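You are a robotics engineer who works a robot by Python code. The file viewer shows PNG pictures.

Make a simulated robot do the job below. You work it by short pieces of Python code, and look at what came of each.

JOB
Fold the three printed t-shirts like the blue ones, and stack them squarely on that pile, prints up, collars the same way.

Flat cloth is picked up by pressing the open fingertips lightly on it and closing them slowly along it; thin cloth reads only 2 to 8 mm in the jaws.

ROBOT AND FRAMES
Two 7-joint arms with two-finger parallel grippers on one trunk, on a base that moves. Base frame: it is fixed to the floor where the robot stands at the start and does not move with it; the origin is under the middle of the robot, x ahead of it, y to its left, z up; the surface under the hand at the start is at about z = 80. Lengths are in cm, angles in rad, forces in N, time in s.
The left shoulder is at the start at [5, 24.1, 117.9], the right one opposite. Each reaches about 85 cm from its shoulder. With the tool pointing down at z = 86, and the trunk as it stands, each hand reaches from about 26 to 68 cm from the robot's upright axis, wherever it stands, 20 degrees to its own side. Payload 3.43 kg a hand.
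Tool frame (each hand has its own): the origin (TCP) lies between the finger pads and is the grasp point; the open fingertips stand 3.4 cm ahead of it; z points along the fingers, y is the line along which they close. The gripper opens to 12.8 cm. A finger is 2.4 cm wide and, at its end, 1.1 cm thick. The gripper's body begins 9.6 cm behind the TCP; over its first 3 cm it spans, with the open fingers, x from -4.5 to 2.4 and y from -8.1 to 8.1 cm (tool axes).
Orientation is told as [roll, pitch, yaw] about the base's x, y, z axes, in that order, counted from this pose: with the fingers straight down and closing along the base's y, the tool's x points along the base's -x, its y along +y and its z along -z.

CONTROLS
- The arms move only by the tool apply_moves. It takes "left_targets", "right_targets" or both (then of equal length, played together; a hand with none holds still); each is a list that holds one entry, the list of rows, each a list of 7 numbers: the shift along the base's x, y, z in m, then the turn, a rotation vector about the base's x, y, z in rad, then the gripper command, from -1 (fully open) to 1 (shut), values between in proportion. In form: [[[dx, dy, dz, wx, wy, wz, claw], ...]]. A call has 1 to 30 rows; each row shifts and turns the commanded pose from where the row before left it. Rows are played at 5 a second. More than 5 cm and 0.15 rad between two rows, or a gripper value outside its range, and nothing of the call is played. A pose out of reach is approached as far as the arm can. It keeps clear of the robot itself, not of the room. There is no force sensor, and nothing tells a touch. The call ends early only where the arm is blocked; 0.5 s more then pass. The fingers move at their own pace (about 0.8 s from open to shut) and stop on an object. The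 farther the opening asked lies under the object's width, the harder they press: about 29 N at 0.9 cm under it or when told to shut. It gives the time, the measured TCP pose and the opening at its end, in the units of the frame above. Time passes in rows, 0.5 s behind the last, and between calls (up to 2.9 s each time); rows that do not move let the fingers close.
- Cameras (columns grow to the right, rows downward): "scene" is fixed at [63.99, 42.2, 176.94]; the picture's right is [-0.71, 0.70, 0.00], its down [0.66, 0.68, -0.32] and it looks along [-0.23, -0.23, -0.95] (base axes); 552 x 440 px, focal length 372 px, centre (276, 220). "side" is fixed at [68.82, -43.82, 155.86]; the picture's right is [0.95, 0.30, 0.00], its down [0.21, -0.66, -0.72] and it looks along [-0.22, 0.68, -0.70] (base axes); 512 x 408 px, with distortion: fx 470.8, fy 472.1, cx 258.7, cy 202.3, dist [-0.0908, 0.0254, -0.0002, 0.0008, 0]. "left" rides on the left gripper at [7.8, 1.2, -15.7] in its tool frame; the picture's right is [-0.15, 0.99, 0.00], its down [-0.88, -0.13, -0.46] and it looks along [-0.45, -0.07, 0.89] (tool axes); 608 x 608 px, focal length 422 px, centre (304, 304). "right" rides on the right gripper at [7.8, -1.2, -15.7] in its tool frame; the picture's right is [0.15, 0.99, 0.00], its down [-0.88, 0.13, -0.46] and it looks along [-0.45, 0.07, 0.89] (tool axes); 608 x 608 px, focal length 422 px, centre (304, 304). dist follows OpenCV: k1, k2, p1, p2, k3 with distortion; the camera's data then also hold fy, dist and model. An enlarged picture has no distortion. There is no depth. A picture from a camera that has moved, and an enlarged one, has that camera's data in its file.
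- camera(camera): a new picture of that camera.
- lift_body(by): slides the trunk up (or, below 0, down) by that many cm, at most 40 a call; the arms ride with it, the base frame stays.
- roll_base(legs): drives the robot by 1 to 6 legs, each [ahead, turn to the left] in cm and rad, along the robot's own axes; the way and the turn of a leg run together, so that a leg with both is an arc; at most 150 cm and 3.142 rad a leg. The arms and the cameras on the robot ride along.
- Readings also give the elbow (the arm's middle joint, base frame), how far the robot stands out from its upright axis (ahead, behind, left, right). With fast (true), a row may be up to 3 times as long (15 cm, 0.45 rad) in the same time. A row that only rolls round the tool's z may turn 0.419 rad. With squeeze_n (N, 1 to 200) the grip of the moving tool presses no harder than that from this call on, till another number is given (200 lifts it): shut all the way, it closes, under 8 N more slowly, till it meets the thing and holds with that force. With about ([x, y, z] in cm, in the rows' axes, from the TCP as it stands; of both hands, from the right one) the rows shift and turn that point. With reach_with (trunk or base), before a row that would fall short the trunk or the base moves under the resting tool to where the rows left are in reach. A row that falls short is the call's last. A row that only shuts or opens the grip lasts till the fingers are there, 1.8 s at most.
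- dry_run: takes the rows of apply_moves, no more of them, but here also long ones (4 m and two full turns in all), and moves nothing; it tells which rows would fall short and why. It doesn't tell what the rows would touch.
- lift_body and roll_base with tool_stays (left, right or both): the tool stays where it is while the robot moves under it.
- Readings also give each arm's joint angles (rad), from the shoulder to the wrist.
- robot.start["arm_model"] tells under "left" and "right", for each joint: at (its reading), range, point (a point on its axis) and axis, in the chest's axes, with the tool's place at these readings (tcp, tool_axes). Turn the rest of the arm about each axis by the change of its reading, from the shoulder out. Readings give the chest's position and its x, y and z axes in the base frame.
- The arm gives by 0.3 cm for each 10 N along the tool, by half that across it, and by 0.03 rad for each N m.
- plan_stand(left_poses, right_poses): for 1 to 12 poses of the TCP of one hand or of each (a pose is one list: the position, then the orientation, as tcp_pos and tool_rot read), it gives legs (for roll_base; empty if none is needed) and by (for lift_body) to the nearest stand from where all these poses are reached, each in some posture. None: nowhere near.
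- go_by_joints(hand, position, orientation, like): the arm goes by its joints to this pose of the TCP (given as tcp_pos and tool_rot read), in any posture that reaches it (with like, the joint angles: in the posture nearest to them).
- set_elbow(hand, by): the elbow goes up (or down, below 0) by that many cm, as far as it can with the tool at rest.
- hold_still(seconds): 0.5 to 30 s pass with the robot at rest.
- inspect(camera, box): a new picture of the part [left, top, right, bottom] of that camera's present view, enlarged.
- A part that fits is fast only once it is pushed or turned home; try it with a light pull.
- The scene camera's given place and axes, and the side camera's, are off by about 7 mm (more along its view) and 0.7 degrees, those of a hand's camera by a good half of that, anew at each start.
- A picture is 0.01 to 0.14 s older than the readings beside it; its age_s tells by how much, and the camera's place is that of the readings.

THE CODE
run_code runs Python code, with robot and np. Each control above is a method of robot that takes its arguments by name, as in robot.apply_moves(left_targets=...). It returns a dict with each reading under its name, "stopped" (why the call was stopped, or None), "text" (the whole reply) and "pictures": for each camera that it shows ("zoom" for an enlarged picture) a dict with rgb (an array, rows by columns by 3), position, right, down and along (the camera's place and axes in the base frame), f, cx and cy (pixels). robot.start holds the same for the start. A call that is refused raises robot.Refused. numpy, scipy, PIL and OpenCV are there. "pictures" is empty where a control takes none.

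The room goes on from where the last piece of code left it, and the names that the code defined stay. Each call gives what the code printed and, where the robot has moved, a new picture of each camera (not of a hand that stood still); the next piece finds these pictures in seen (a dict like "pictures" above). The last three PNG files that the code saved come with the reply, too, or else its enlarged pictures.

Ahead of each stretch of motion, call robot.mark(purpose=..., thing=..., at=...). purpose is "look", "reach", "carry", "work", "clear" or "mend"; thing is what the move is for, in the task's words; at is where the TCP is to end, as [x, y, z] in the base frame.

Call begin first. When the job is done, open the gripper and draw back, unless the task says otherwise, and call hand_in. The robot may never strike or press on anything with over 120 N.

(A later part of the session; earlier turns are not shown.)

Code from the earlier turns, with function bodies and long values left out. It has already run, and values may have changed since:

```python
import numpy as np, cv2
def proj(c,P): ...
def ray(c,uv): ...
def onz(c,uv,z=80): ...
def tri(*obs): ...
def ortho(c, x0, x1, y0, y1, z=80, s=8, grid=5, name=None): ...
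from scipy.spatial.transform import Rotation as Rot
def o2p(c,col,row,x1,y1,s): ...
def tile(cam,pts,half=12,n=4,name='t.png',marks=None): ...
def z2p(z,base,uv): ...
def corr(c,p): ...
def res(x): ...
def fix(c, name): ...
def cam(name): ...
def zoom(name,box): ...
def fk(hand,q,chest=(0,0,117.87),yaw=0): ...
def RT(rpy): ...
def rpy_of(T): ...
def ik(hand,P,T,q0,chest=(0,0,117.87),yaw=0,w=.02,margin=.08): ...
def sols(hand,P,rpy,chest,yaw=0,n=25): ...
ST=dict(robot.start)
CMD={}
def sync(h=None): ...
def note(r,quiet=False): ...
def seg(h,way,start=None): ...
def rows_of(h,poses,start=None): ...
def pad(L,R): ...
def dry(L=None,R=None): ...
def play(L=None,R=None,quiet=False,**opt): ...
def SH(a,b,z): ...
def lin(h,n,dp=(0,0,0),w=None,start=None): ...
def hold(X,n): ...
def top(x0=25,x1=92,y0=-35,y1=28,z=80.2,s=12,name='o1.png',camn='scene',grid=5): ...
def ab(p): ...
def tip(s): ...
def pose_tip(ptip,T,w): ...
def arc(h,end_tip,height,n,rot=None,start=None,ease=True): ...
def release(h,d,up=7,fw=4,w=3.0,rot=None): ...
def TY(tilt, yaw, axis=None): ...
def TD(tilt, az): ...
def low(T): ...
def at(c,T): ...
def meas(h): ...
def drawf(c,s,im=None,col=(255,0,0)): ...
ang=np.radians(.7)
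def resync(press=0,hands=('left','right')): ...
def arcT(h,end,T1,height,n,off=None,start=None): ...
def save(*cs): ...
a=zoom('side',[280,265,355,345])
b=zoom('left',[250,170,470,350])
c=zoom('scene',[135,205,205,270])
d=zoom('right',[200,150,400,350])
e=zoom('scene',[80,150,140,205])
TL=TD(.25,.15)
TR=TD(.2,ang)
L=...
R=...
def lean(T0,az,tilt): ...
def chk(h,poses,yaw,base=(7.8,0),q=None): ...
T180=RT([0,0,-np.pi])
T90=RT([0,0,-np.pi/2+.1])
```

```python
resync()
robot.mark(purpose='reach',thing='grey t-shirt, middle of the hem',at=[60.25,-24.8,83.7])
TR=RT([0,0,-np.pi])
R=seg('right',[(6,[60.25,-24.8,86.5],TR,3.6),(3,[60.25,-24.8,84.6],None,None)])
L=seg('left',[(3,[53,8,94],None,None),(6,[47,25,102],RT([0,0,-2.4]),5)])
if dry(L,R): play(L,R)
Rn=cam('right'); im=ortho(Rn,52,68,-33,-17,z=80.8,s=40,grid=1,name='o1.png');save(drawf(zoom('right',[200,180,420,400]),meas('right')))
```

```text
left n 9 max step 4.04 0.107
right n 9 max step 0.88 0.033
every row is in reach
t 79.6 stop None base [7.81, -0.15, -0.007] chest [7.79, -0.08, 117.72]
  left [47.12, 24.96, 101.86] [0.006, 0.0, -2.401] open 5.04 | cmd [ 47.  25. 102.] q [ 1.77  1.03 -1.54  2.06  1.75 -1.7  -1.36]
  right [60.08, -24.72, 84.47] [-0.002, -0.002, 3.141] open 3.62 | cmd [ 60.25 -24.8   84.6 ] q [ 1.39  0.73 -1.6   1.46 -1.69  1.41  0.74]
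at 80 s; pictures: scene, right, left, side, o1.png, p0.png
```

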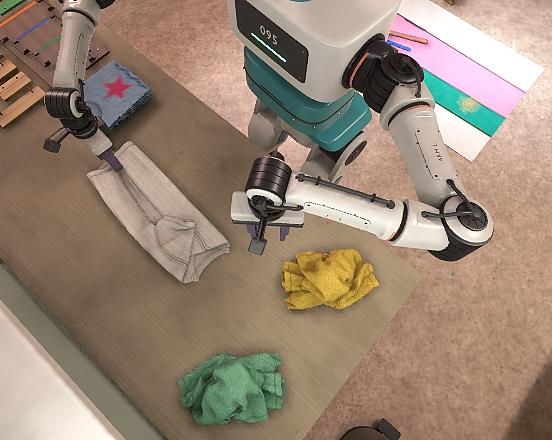

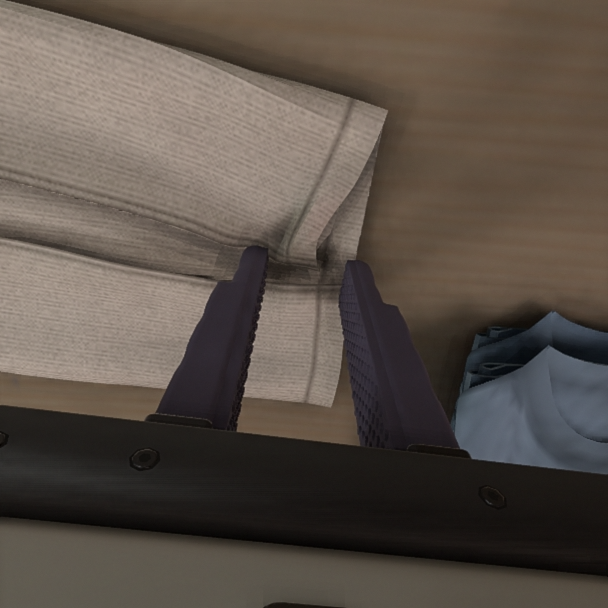

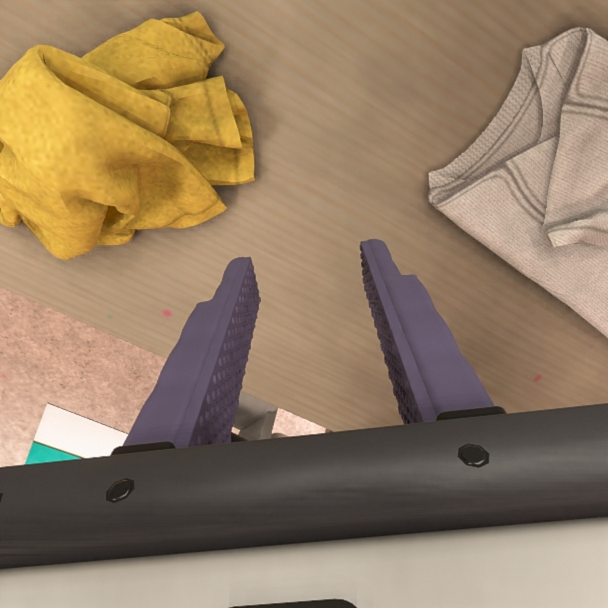

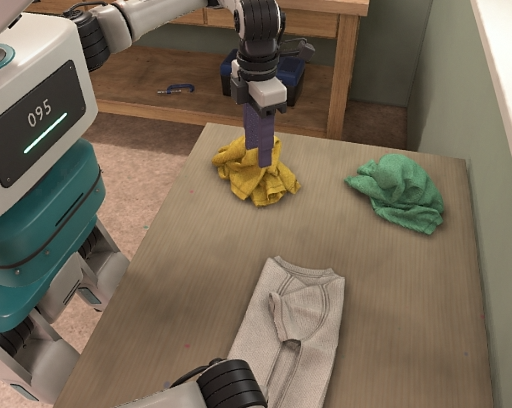

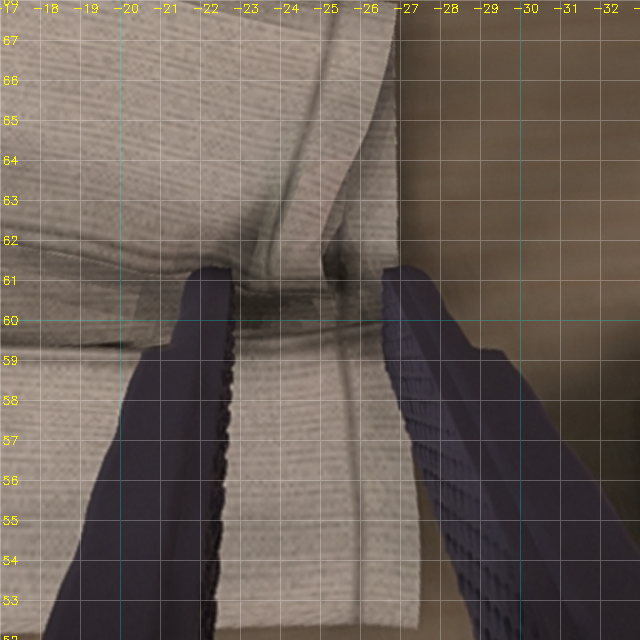

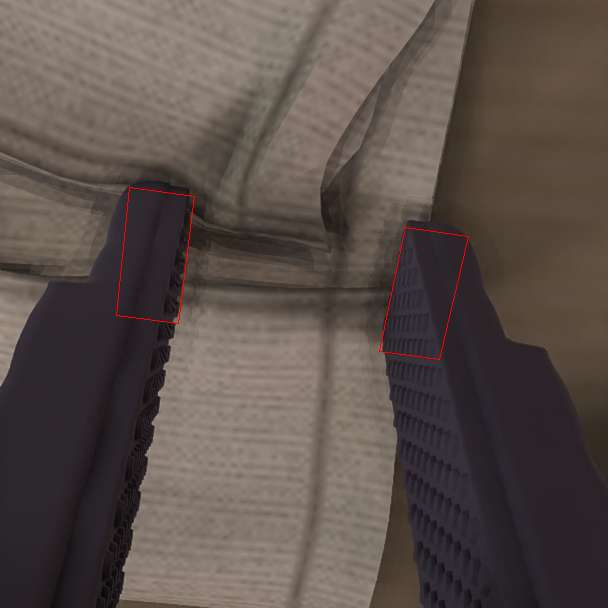

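```python
play(R=lin('right',3,[.3,.1,-.9]))
print(tip(meas('right')))
if tip(meas('right'))[2]<80.7:
    play(R=hold(lin('right',7,[0,0,0],0),2))
save(zoom('right',[200,180,420,400]),zoom('scene',[80,135,145,195]))
```

```text
t 80.7 stop None base [7.8, -0.15, -0.007] chest [7.74, -0.05, 117.75]
  left [47.07, 24.92, 101.81] [0.002, 0.002, -2.404] open 5.04 | cmd [ 47.  25. 102.] q [ 1.77  1.03 -1.54  2.05  1.75 -1.7  -1.36]
  right [60.49, -24.59, 83.81] [0.0, -0.004, 3.141] open 3.62 | cmd [ 60.55 -24.7   83.7 ] q [ 1.39  0.71 -1.62  1.43 -1.68  1.39  0.73]
[ 60.48 -24.59  80.41]
t 87.9 stop None base [7.81, -0.15, -0.007] chest [7.75, -0.04, 117.75]
  left [47.08, 24.94, 101.82] [0.002, 0.002, -2.404] open 5.04 | cmd [ 47.  25. 102.] q [ 1.77  1.03 -1.54  2.05  1.75 -1.7  -1.36]
  right [60.55, -24.55, 83.85] [-0.006, 0.002, 3.139] open 0.65 | cmd [ 60.55 -24.7   83.7 ] q [ 1.39  0.72 -1.62  1.44 -1.68  1.38  0.74]
at 88 s; pictures: scene, right, side, p0.png, p1.png
```

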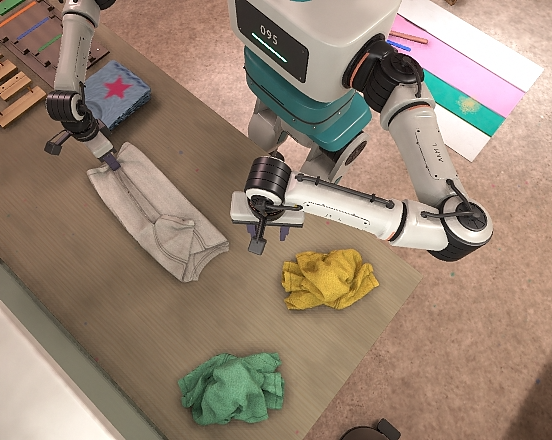

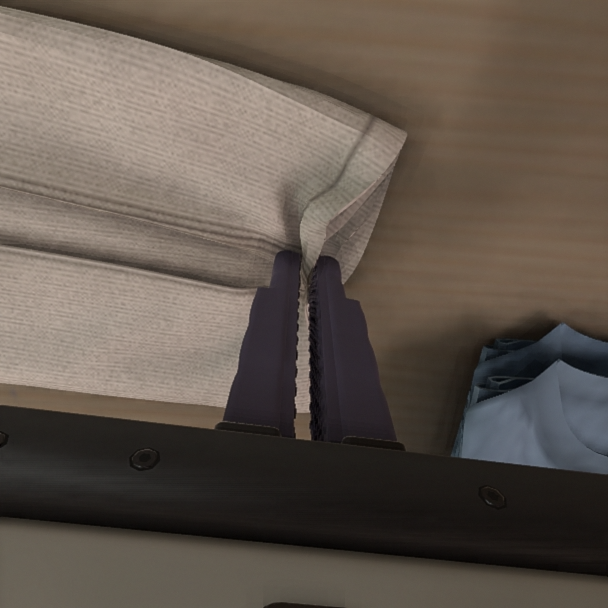

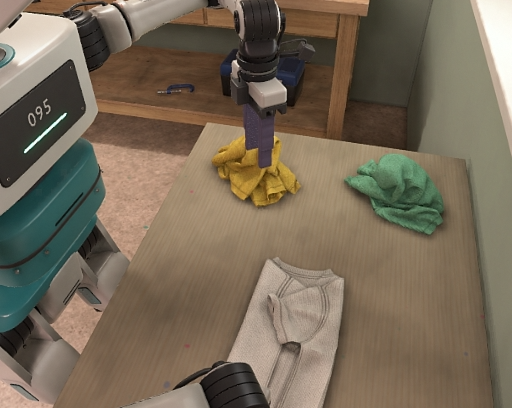

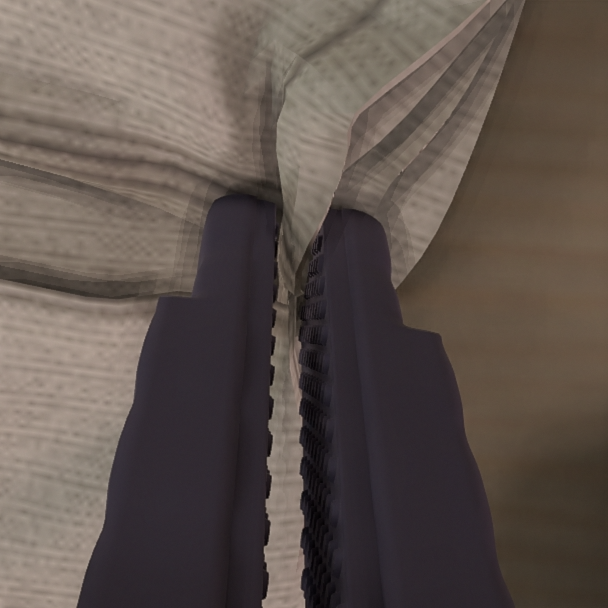

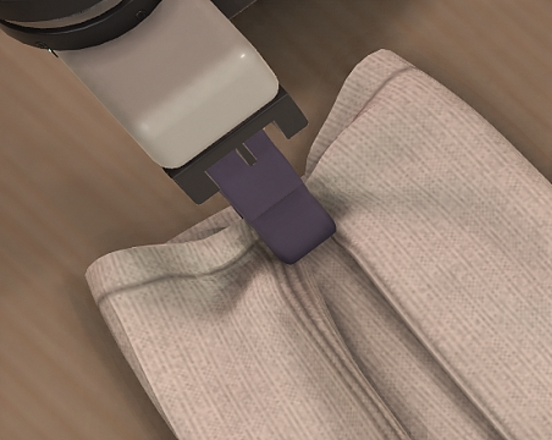

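```python
resync(.1,['right'])
robot.mark(purpose='work',thing='grey t-shirt, fold hem to collar',at=[59.8,8,86.8])
p=CMD['right']['p']
for tl in (.35,.25,.15,0):
    TR=lean(RT([0,0,-np.pi]),-np.pi/2,tl)
    R1=seg('right',[(4,p+[0,-3.6,.7],None,None)])
    R=R1+arcT('right',[59.9,7.4,83.4],TR,11.5,22,off=[0,0,3.4],start=R1[-1])
    if dry(R=R): play(R=R); break
top(x0=40,x1=80,y0=-30,y1=25,s=16,z=81.5);save(zoom('side',[220,230,400,408]),cam('left'))
```

```text
right n 26 max step 2.24 0.016
right hand would fall short: row 23, 24, 25, 26 (row 23: the arm would meet the robot's body; short by 1.6 cm and 0.017 rad; no clear posture reaches the last pose from here; it does with the base 20.0 cm ahead and 0.0 to the left; it does with the tool turned by [0.192, -0.175, 0.07] rad about the base axes; with reach_with the robot looks for a place from which the rows are in reach)
right n 26 max step 2.23 0.012
right hand would fall short: row 24, 25, 26 (row 24: the arm would meet the robot's body; short by 1.0 cm and 0.0 rad; no clear posture reaches the last pose from here; it does with the base 10.0 cm ahead and 0.0 to the left; it does with the tool turned by [0.192, -0.175, 0.052] rad about the base axes; with reach_with the robot looks for a place from which the rows are in reach)
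right n 26 max step 2.21 0.007
right hand would fall short: row 26 (row 26: the arm would meet the robot's body; short by 1.1 cm and 0.0 rad; no clear posture reaches the last pose from here; it does with the base 10.0 cm ahead and 0.0 to the left; it does with the tool turned by [0.262, 0.0, 0.0] rad about the base axes; with reach_with the robot looks for a place from which the rows are in reach)
right n 26 max step 2.19 0.0
every row is in reach
t 93.6 stop None base [7.81, -0.15, -0.007] chest [7.78, -0.05, 117.75]
  left [47.1, 24.93, 101.81] [0.002, 0.002, -2.404] open 5.04 | cmd [ 47.  25. 102.] q [ 1.77  1.03 -1.54  2.05  1.75 -1.7  -1.36]
  right [59.71, 7.37, 86.65] [0.005, -0.006, 3.14] open 0.56 | cmd [59.9  7.4 86.8] q [ 1.43 -0.16 -1.61  0.86 -1.66  1.48  1.03]
at 94 s; pictures: scene, right, side, o1.png, p0.png, p1.png
```

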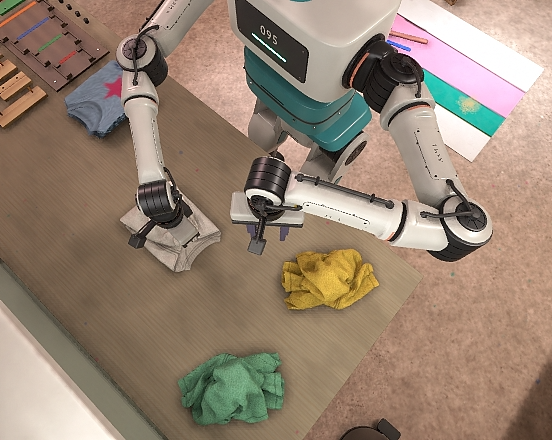

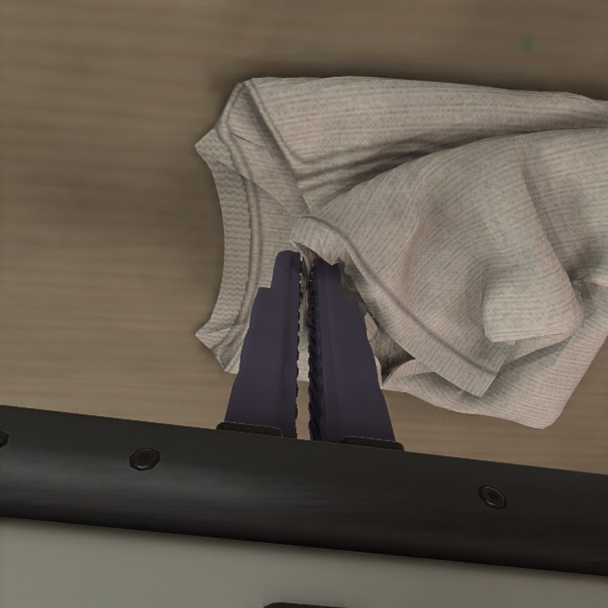

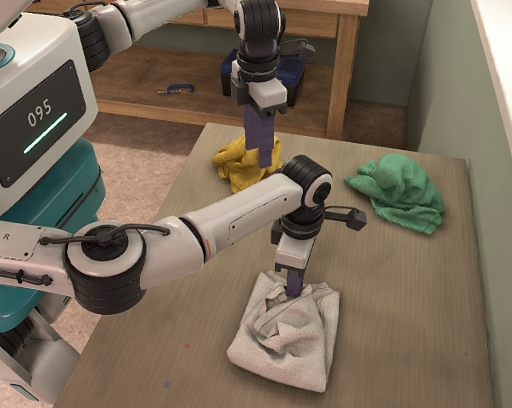

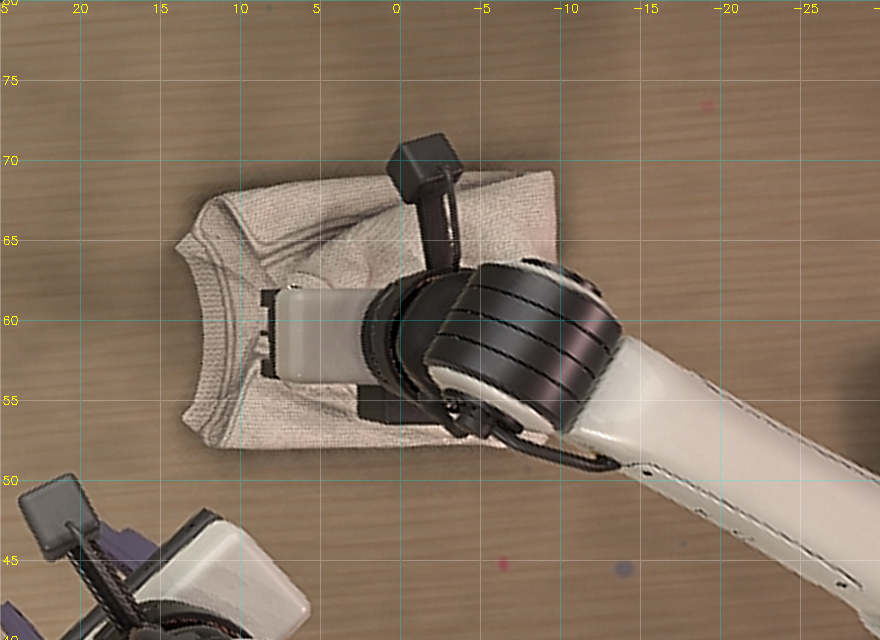

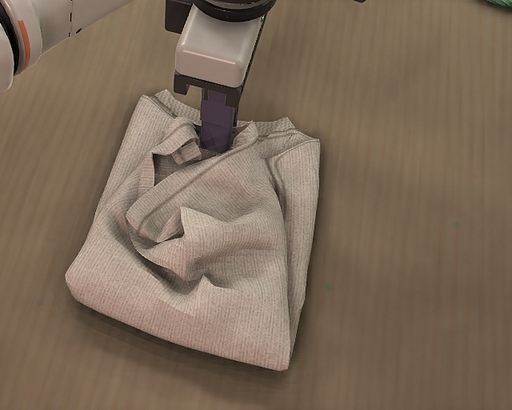

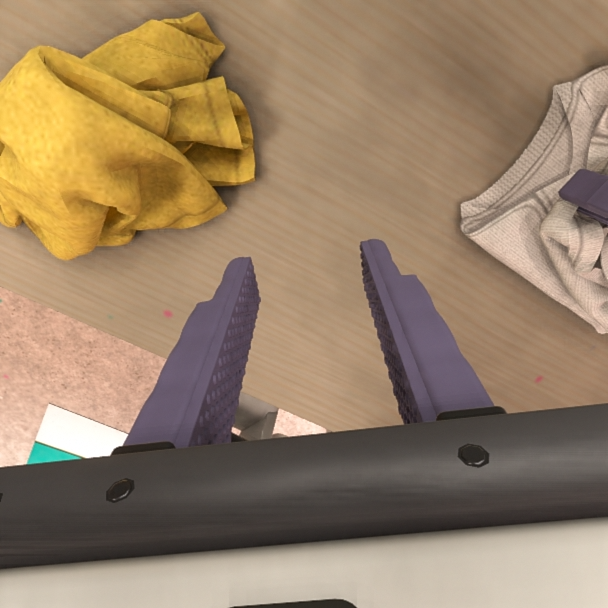

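```python
save(zoom('side',[235,265,335,375]),zoom('right',[260,110,608,458]),zoom('left',[440,110,608,340]))
```

```text
at 94 s; pictures: p0.png, p1.png, p2.png
```

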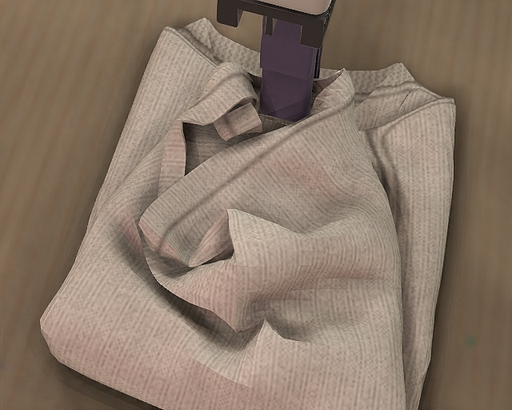

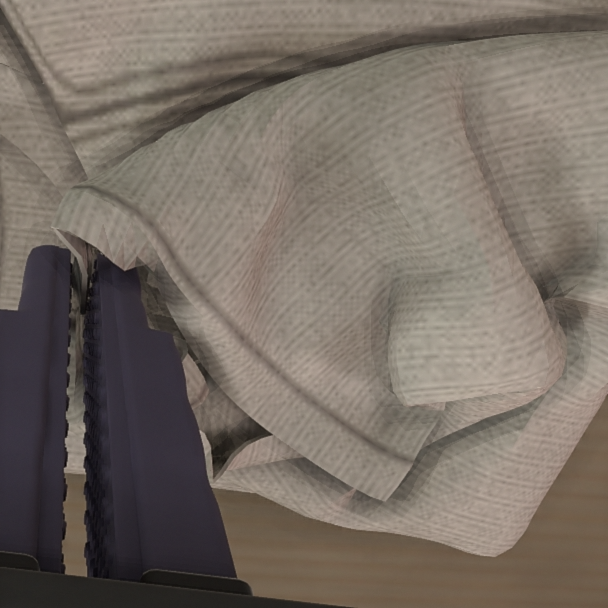

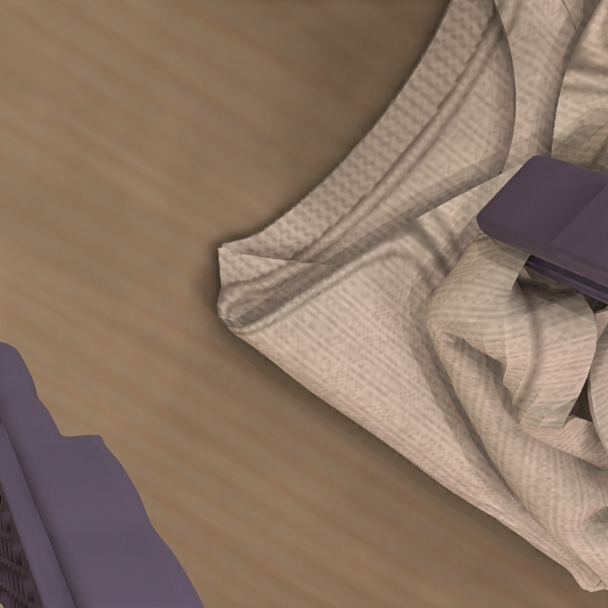

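```python
resync(0,['right'])
robot.mark(purpose='clear',thing='grey t-shirt, hem',at=[60,0,98])
p=CMD['right']['p']
R=seg('right',[(3,p+[0,.9,.2],None,2.6),(1,None,None,None),(4,p+[0,.9,7],None,None),(4,[61,0,97],None,None)])
if dry(R=R): play(R=R)
a=zoom('side',[235,265,335,375]);b=zoom('scene',[115,195,225,280]);c=cam('right');save(a,b)
```

```text
right n 12 max step 3.12 0.0
every row is in reach
t 96.5 stop None base [7.81, -0.15, -0.007] chest [7.77, -0.05, 117.75]
  left [47.09, 24.94, 101.8] [0.002, 0.002, -2.404] open 5.04 | cmd [ 47.  25. 102.] q [ 1.77  1.03 -1.54  2.05  1.75 -1.7  -1.36]
  right [60.9, 0.05, 97.02] [0.003, -0.004, 3.14] open 2.57 | cmd [61.  0. 97.] q [ 1.6   0.08 -1.52  1.12 -1.57  1.64  1.04]
at 96 s; pictures: scene, right, side, p0.png, p1.png
```

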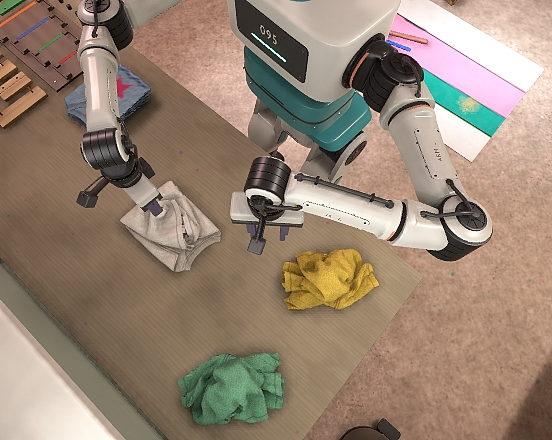

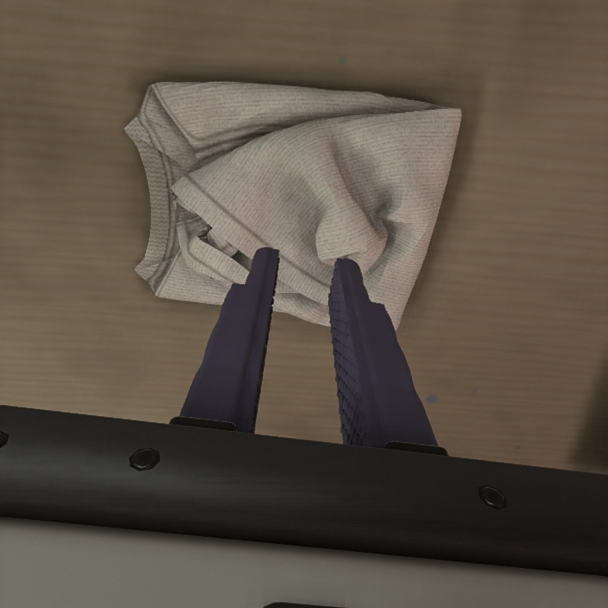

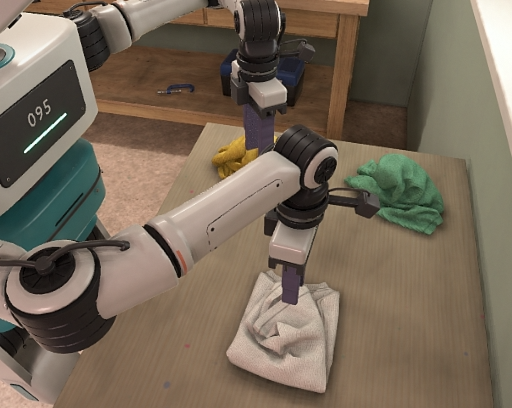

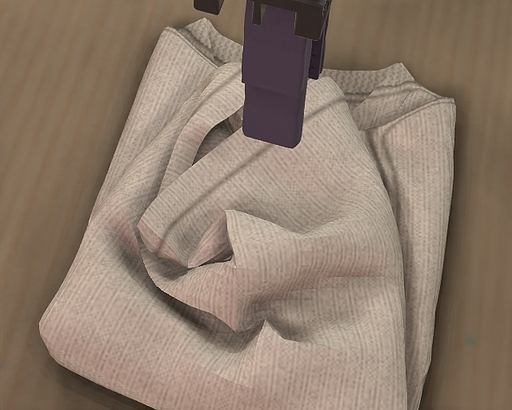

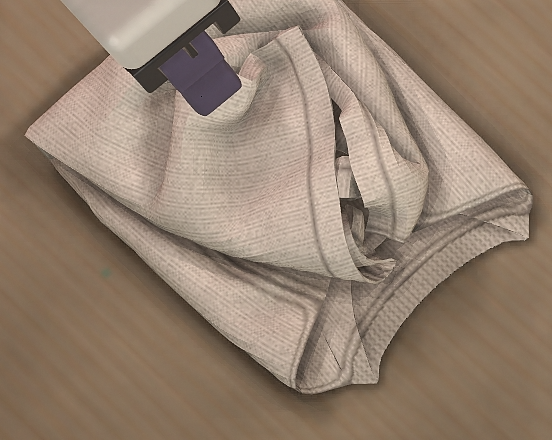

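```python
c=zoom('right',[130,70,430,370]); save(c)
print('far corner',tri((a,(139,222)),(b,(299,26))))
print('fold far corner',tri((cam('side'),(325,391)),(b,(26,135)),(cam('right'),(461,109))))
print('collar tip',tri((a,(403,63)),(b,(377,384)),(cam('right'),(124,129))))
print('bump',tri((a,(228,209)),(cam('right'),(317,255))))
print('hem centre',tri((b,(396,262)),(cam('right'),(177,196))))
ortho(b,48,74,-14,18,z=84,s=25,grid=1,name='o1.png');ortho(a,48,74,-14,18,z=84,s=25,grid=1,name='o2.png');
```

```text
far corner (array([55.11, -2.56, 84.64]), [0.03, 0.03])
fold far corner (array([69.27, -9.04, 81.96]), [0.03, 0.06, 0.08])
collar tip (array([64.54, 13.57, 79.9 ]), [0.09, 0.05, 0.13])
bump (array([59.04, -1.14, 85.39]), [0.11, 0.11])
hem centre (array([59.96,  9.49, 80.12]), [0.38, 0.38])
at 96 s; pictures: p0.png, o1.png, o2.png
```

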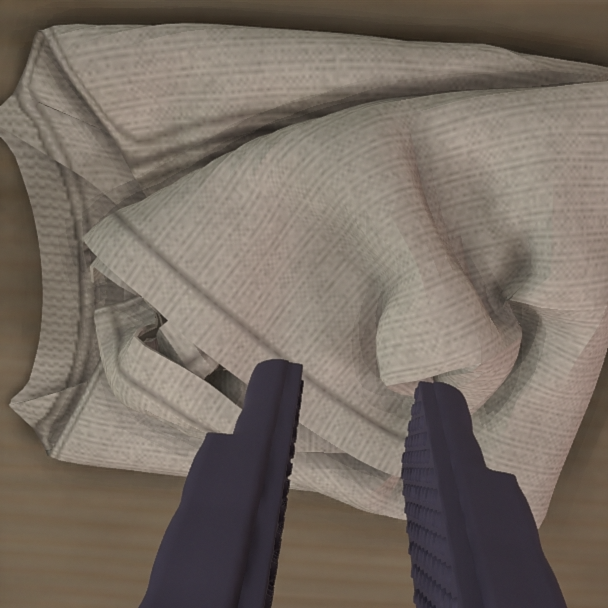

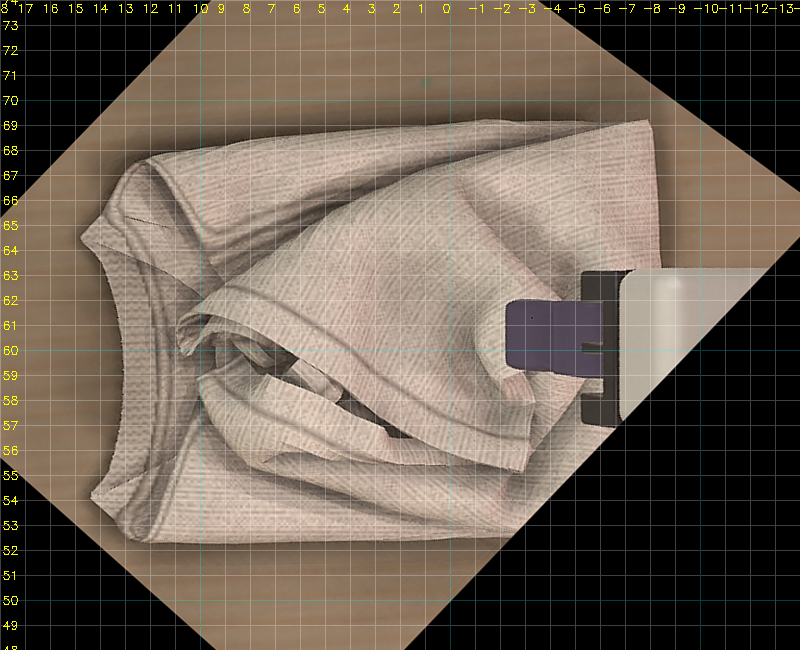

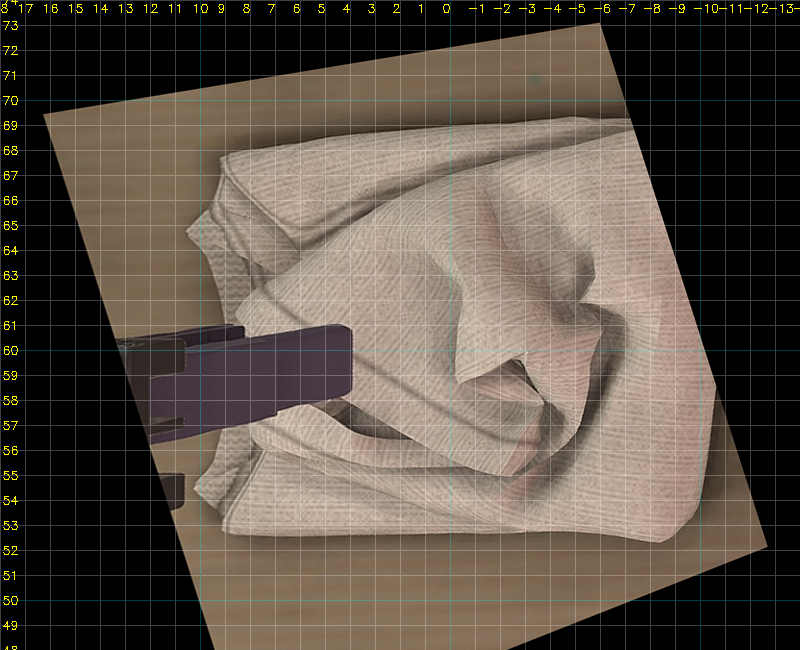

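```python
resync(0,['right'])
y0=-1.5*np.pi+np.radians(1.5); y1=y0+np.radians(92.7)
robot.mark(purpose='mend',thing='grey t-shirt, turn it on the table',at=[31,-.7,84])
R0_=seg('right',[(11,[60.3,5.8,88],RT([0,0,y0]),10.7),(3,[60.3,5.8,84.6],None,None)])
R1=seg('right',[(2,[60.3,5.8,83.85],None,None)],start=R0_[-1])
R2=arcT('right',[30.9,-.7,80.45],lean(RT([0,0,y1]),np.pi,.12),0,26,off=[0,0,3.4],start=R1[-1])
if dry(R=R0_+R1+R2): play(R=R0_)
print(tip(meas('right')))
```

```text
right n 42 max step 1.54 0.14
every row is in reach
t 99.7 stop None base [7.81, -0.15, -0.007] chest [7.77, -0.06, 117.75]
  left [47.1, 24.92, 101.81] [0.002, 0.002, -2.404] open 5.04 | cmd [ 47.  25. 102.] q [ 1.77  1.03 -1.54  2.05  1.75 -1.7  -1.36]
  right [60.45, 5.67, 84.47] [0.007, 0.001, 1.597] open 10.69 | cmd [60.3  5.8 84.6] q [ 1.4  -0.13 -1.62  0.86 -1.68  1.44  2.54]
[60.43  5.67 81.07]
at 100 s; pictures: scene, right, side
```

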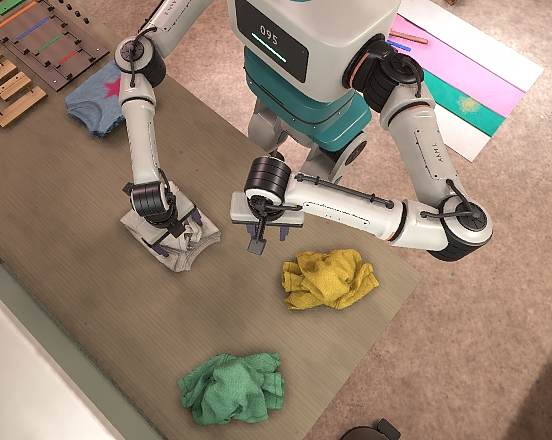

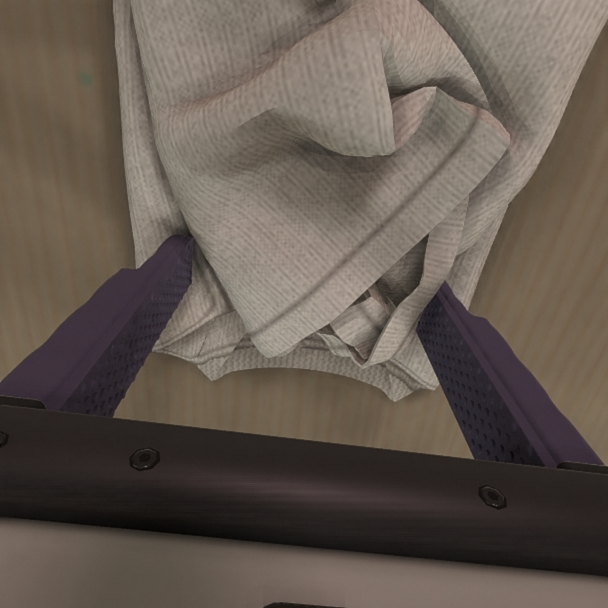

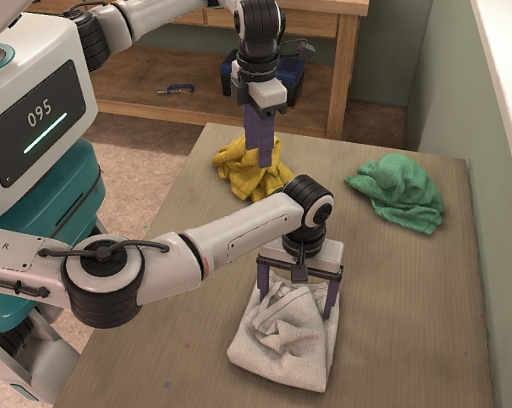

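```python
resync(0,['right'])
R1=seg('right',[(2,[60.4,5.7,83.8],None,None)])
R2=arcT('right',[30.9,-.7,80.4],lean(RT([0,0,y1]),np.pi,.05),0,26,off=[0,0,3.4],start=R1[-1])
if dry(R=R1+R2): play(R=R1+R2)
print(tip(meas('right')))
top(x0=15,x1=70,y0=-25,y1=25,s=16,z=81.5);save(zoom('side',[100,240,300,400]))
```

```text
right n 28 max step 1.55 0.062
every row is in reach
t 105.7 stop None base [7.81, -0.15, -0.007] chest [7.77, -0.06, 117.69]
  left [47.09, 24.93, 101.81] [0.002, 0.002, -2.404] open 5.04 | cmd [ 47.  25. 102.] q [ 1.77  1.03 -1.54  2.05  1.75 -1.7  -1.36]
  right [31.2, -0.55, 84.16] [-0.002, -0.044, -3.074] open 10.68 | cmd [31.07 -0.7  83.8 ] q [ 1.41  0.19 -1.82  2.17 -1.82  1.42  1.94]
[31.05 -0.55 80.76]
at 106 s; pictures: scene, right, side, o1.png, p0.png
```

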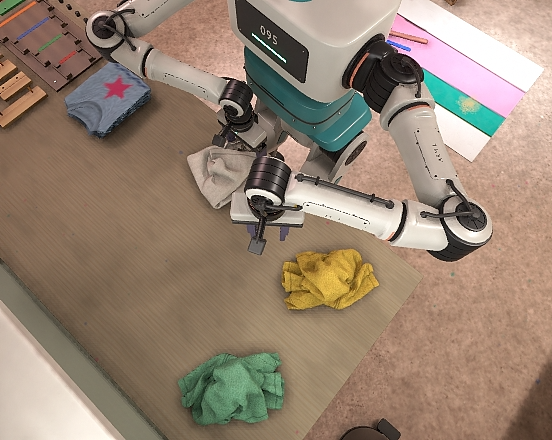

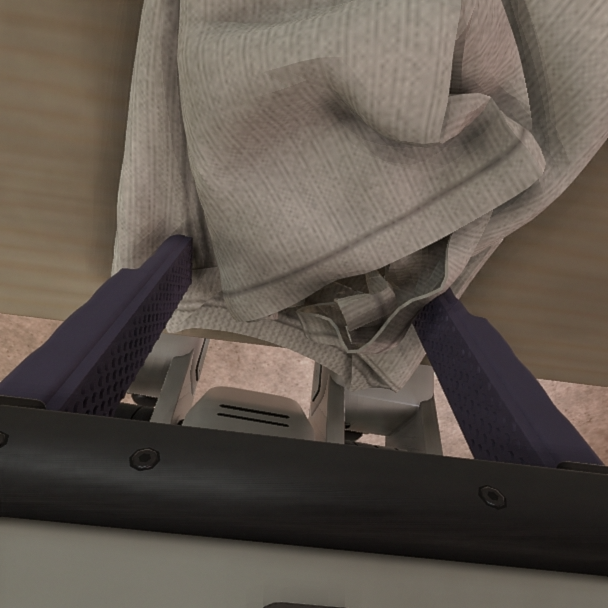

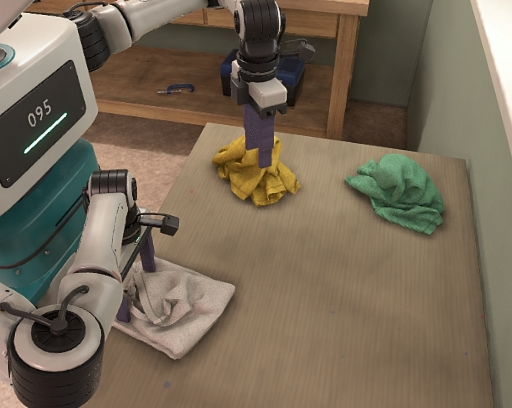

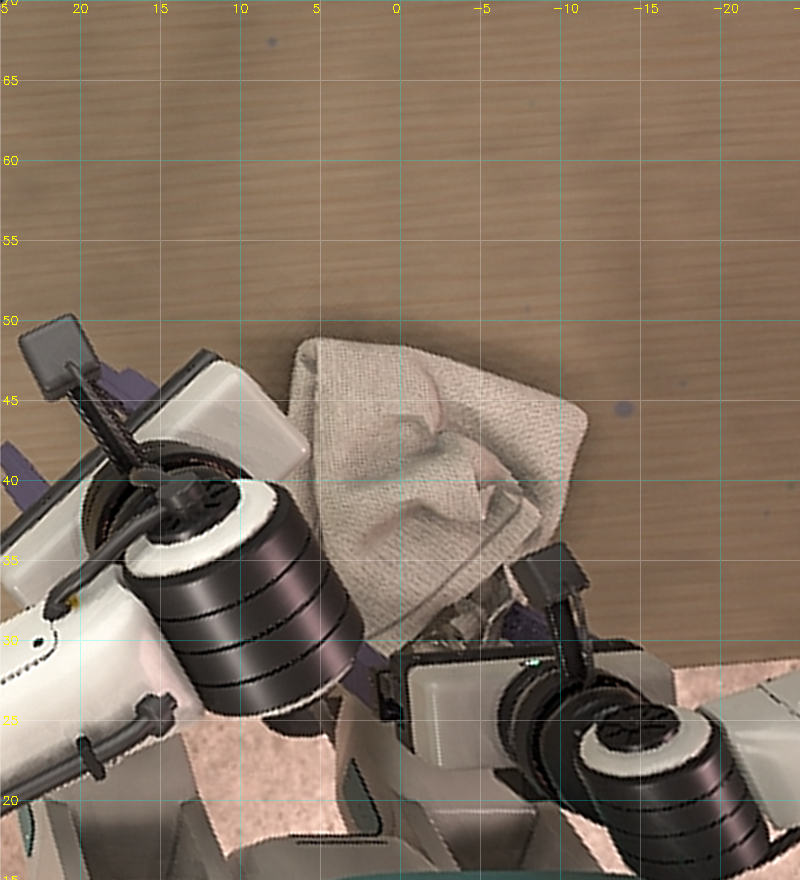

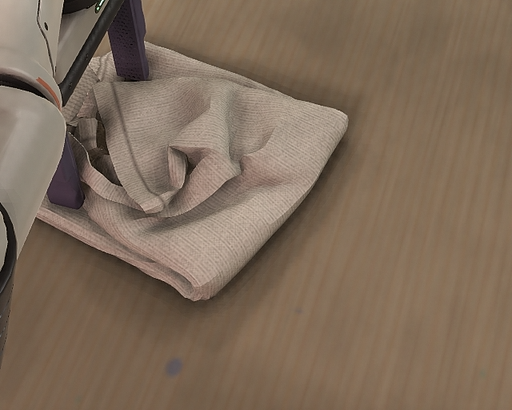

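```python
T1=lean(CMD['right']['T'],-np.pi/2,.025)
print((T1@np.array([0,5.9,3.4])),(T1@np.array([0,-5.9,3.4])))
Rz=lambda a: Rot.from_euler('z',a).as_matrix()
p=CMD['right']['p']
R=seg('right',[(2,p+[0,0,-.05],T1,None),(7,p+[-.3,.3,-.05],Rz(np.radians(17))@T1,None),(1,None,None,None),(4,p+[0,.3,6],None,None),(6,[38,-12,97],RT([0,0,-np.pi]),5)])
if dry(R=R): play(R=R)
a=zoom('side',[100,240,280,390]);b=zoom('scene',[170,130,280,220]);c=cam('right');save(a,b);ortho(b,18,55,-18,16,z=83.5,s=25,grid=1,name='o1.png');
```

```text
[ 0.26 -5.97 -3.27] [-0.6   5.8  -3.52]
right n 20 max step 3.63 0.062
every row is in reach
t 110.2 stop None base [7.81, -0.15, -0.007] chest [7.96, 0.07, 117.7]
  left [47.1, 24.94, 101.8] [0.002, 0.002, -2.404] open 5.04 | cmd [ 47.  25. 102.] q [ 1.77  1.03 -1.54  2.05  1.75 -1.7  -1.36]
  right [37.94, -11.92, 97.29] [-0.008, -0.004, -3.138] open 4.98 | cmd [ 38. -12.  97.] q [ 1.67  0.69 -1.54  2.32 -1.45  1.58  1.64]
at 110 s; pictures: scene, right, side, p0.png, p1.png, o1.png
```

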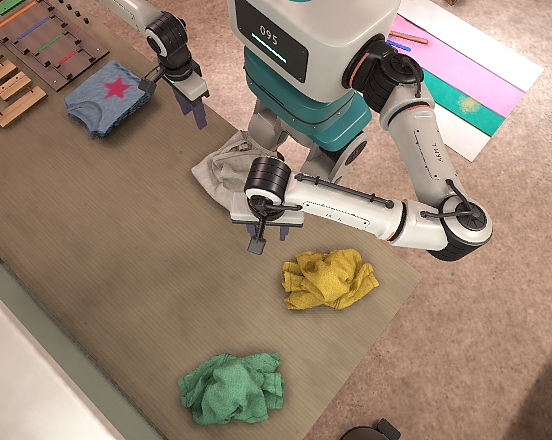

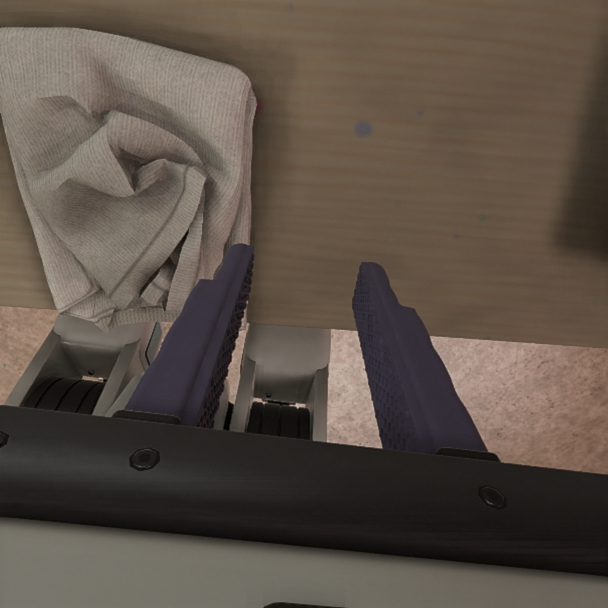

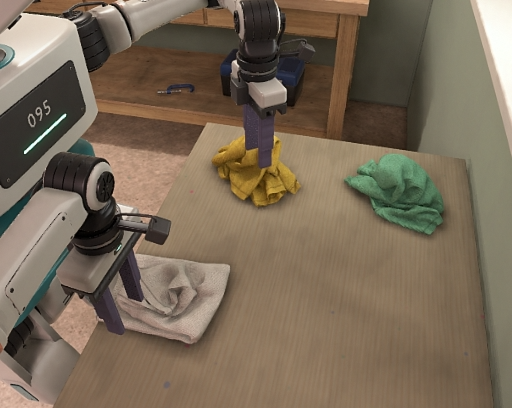

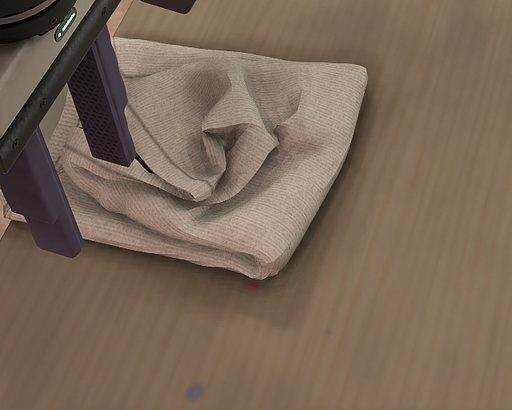

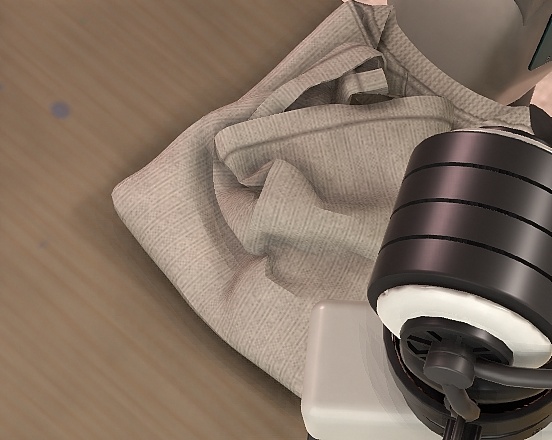

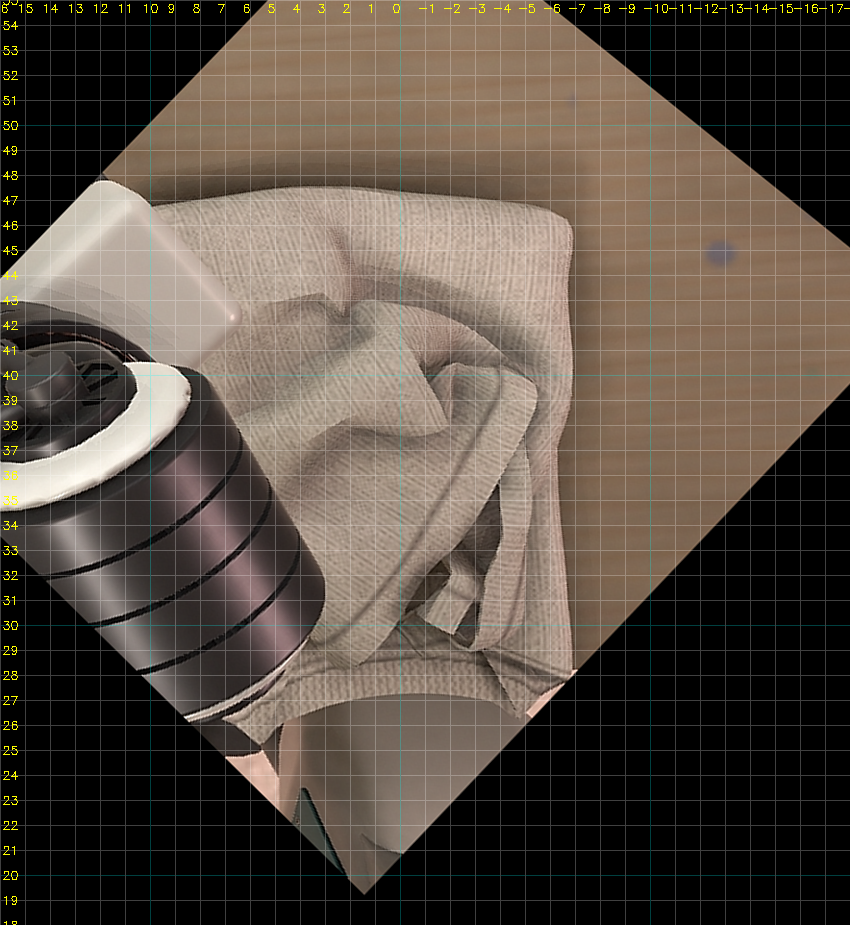

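```python
c=zoom('right',[40,90,260,310]);a=zoom('side',[150,265,215,330]);b=zoom('scene',[200,140,250,190]);save(c,a,b)
```

```text
at 110 s; pictures: p0.png, p1.png, p2.png
```

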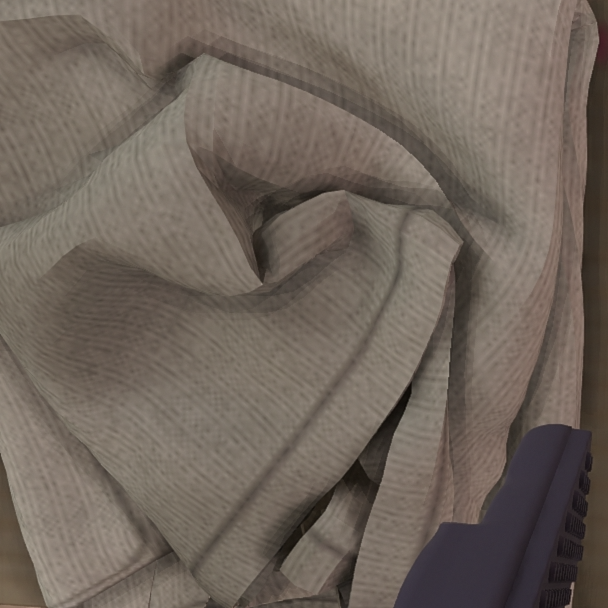

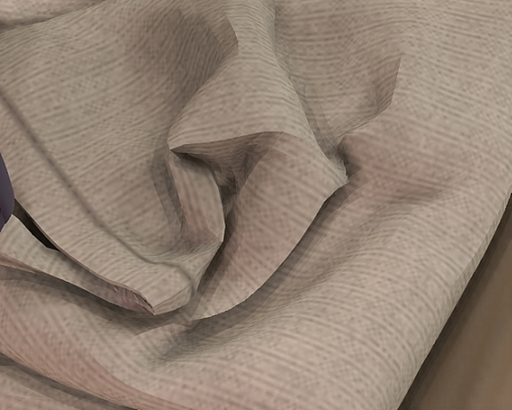

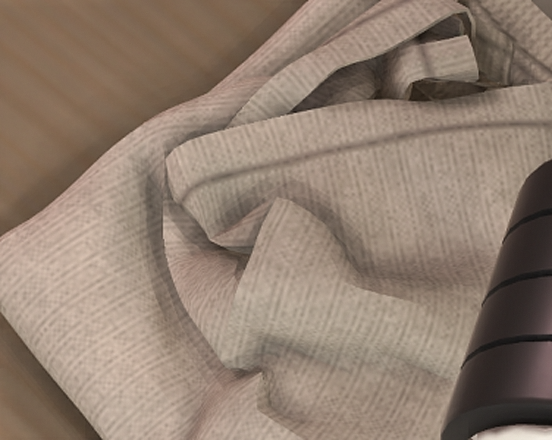

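```python
c=zoom('right',[70,220,200,350]);b=zoom('scene',[218,130,262,172]);a=zoom('side',[100,265,165,330]);save(c,b,a)
```

```text
at 110 s; pictures: p0.png, p1.png, p2.png
```

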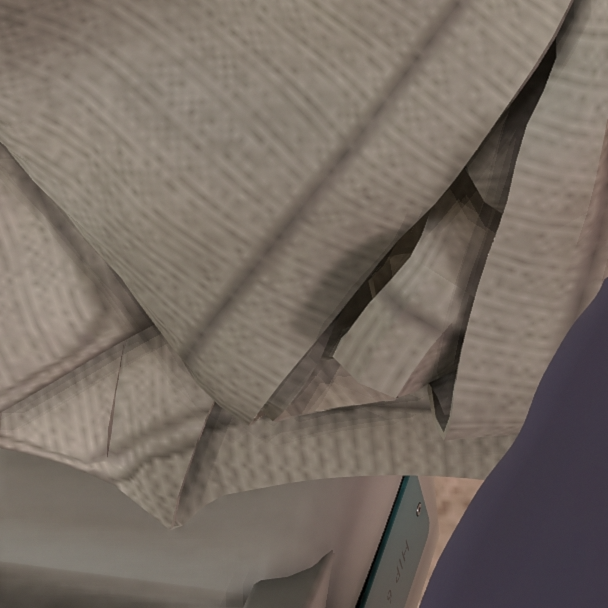

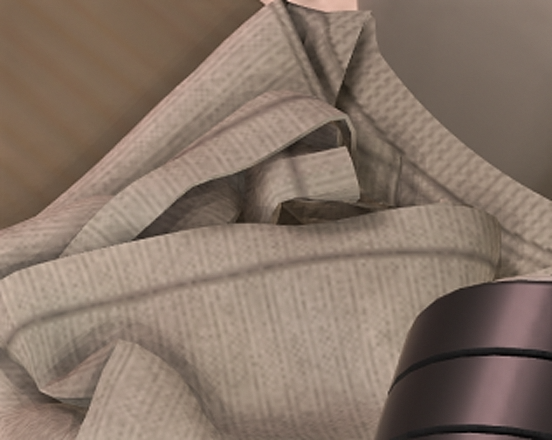

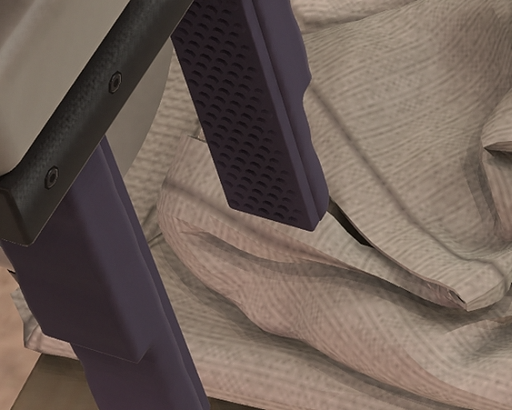

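```python
c=zoom('right',[40,90,260,310]);a=zoom('side',[150,265,215,330]);b=zoom('scene',[200,140,250,190])
print('tip',tri((c,(461,243)),(a,(154,313)),(b,(166,156))))
print('tip2',tri((c,(343,190)),(a,(222,240)),(b,(214,244))))
print('bump',tri((c,(262,284)),(a,(170,149)),(b,(280,198))))
print('crease',tri((c,(203,55)),(a,(345,180)),(b,(228,373))))
print('mouth',tri((c,(411,383)),(a,(55,247)),(b,(290,113))))
```

```text
tip (array([39.79, -5.09, 84.24]), [0.04, 0.04, 0.07])
tip2 (array([40.46, -2.06, 83.66]), [0.08, 0.09, 0.07])
bump (array([38.49, -0.86, 85.69]), [0.07, 0.06, 0.02])
crease (array([42.87,  1.32, 83.04]), [0.07, 0.14, 0.16])
mouth (array([35.89, -3.8 , 83.74]), [0.16, 0.09, 0.17])
at 110 s; pictures: 241_zoom.png, 242_zoom.png, 243_zoom.png
```

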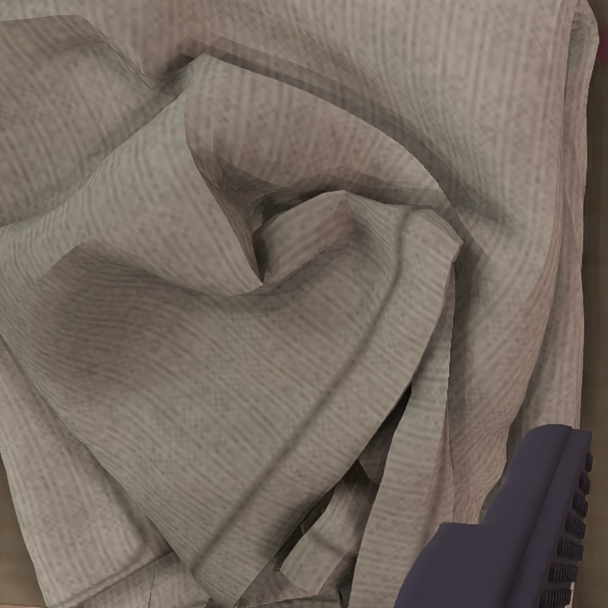

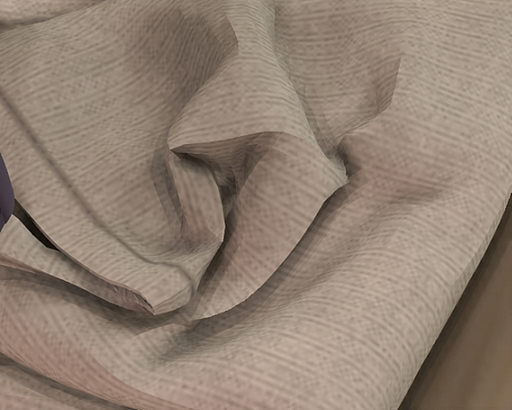

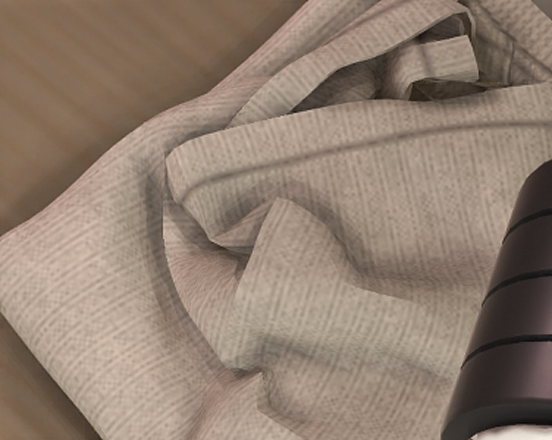

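```python
resync(0,['right'])
robot.mark(purpose='mend',thing='grey t-shirt, loose hem',at=[38.8,-4.3,86.3])
TR=RT([0,0,-np.pi-.25])
R=seg('right',[(6,[38.8,-4.5,89.5],TR,3.6),(3,[38.8,-4.4,86.3],None,None)])
R+=hold(lin('right',5,w=0,start=R[-1]),2)
if dry(R=R): play(R=R)
save(zoom('side',[140,255,225,340]),zoom('right',[180,160,440,420]))
```

```text
right n 16 max step 2.43 0.042
every row is in reach
t 120.0 stop None base [7.81, -0.15, -0.007] chest [7.88, -0.01, 117.93]
  left [47.1, 24.92, 101.81] [0.002, 0.002, -2.404] open 5.04 | cmd [ 47.  25. 102.] q [ 1.76  1.03 -1.54  2.06  1.75 -1.69 -1.36]
  right [38.85, -4.41, 86.25] [0.011, 0.0, 2.892] open 0.2 | cmd [38.8 -4.4 86.3] q [ 1.48  0.38 -1.77  2.1  -1.76  1.43  2.  ]
at 120 s; pictures: scene, right, side, p0.png, p1.png
```

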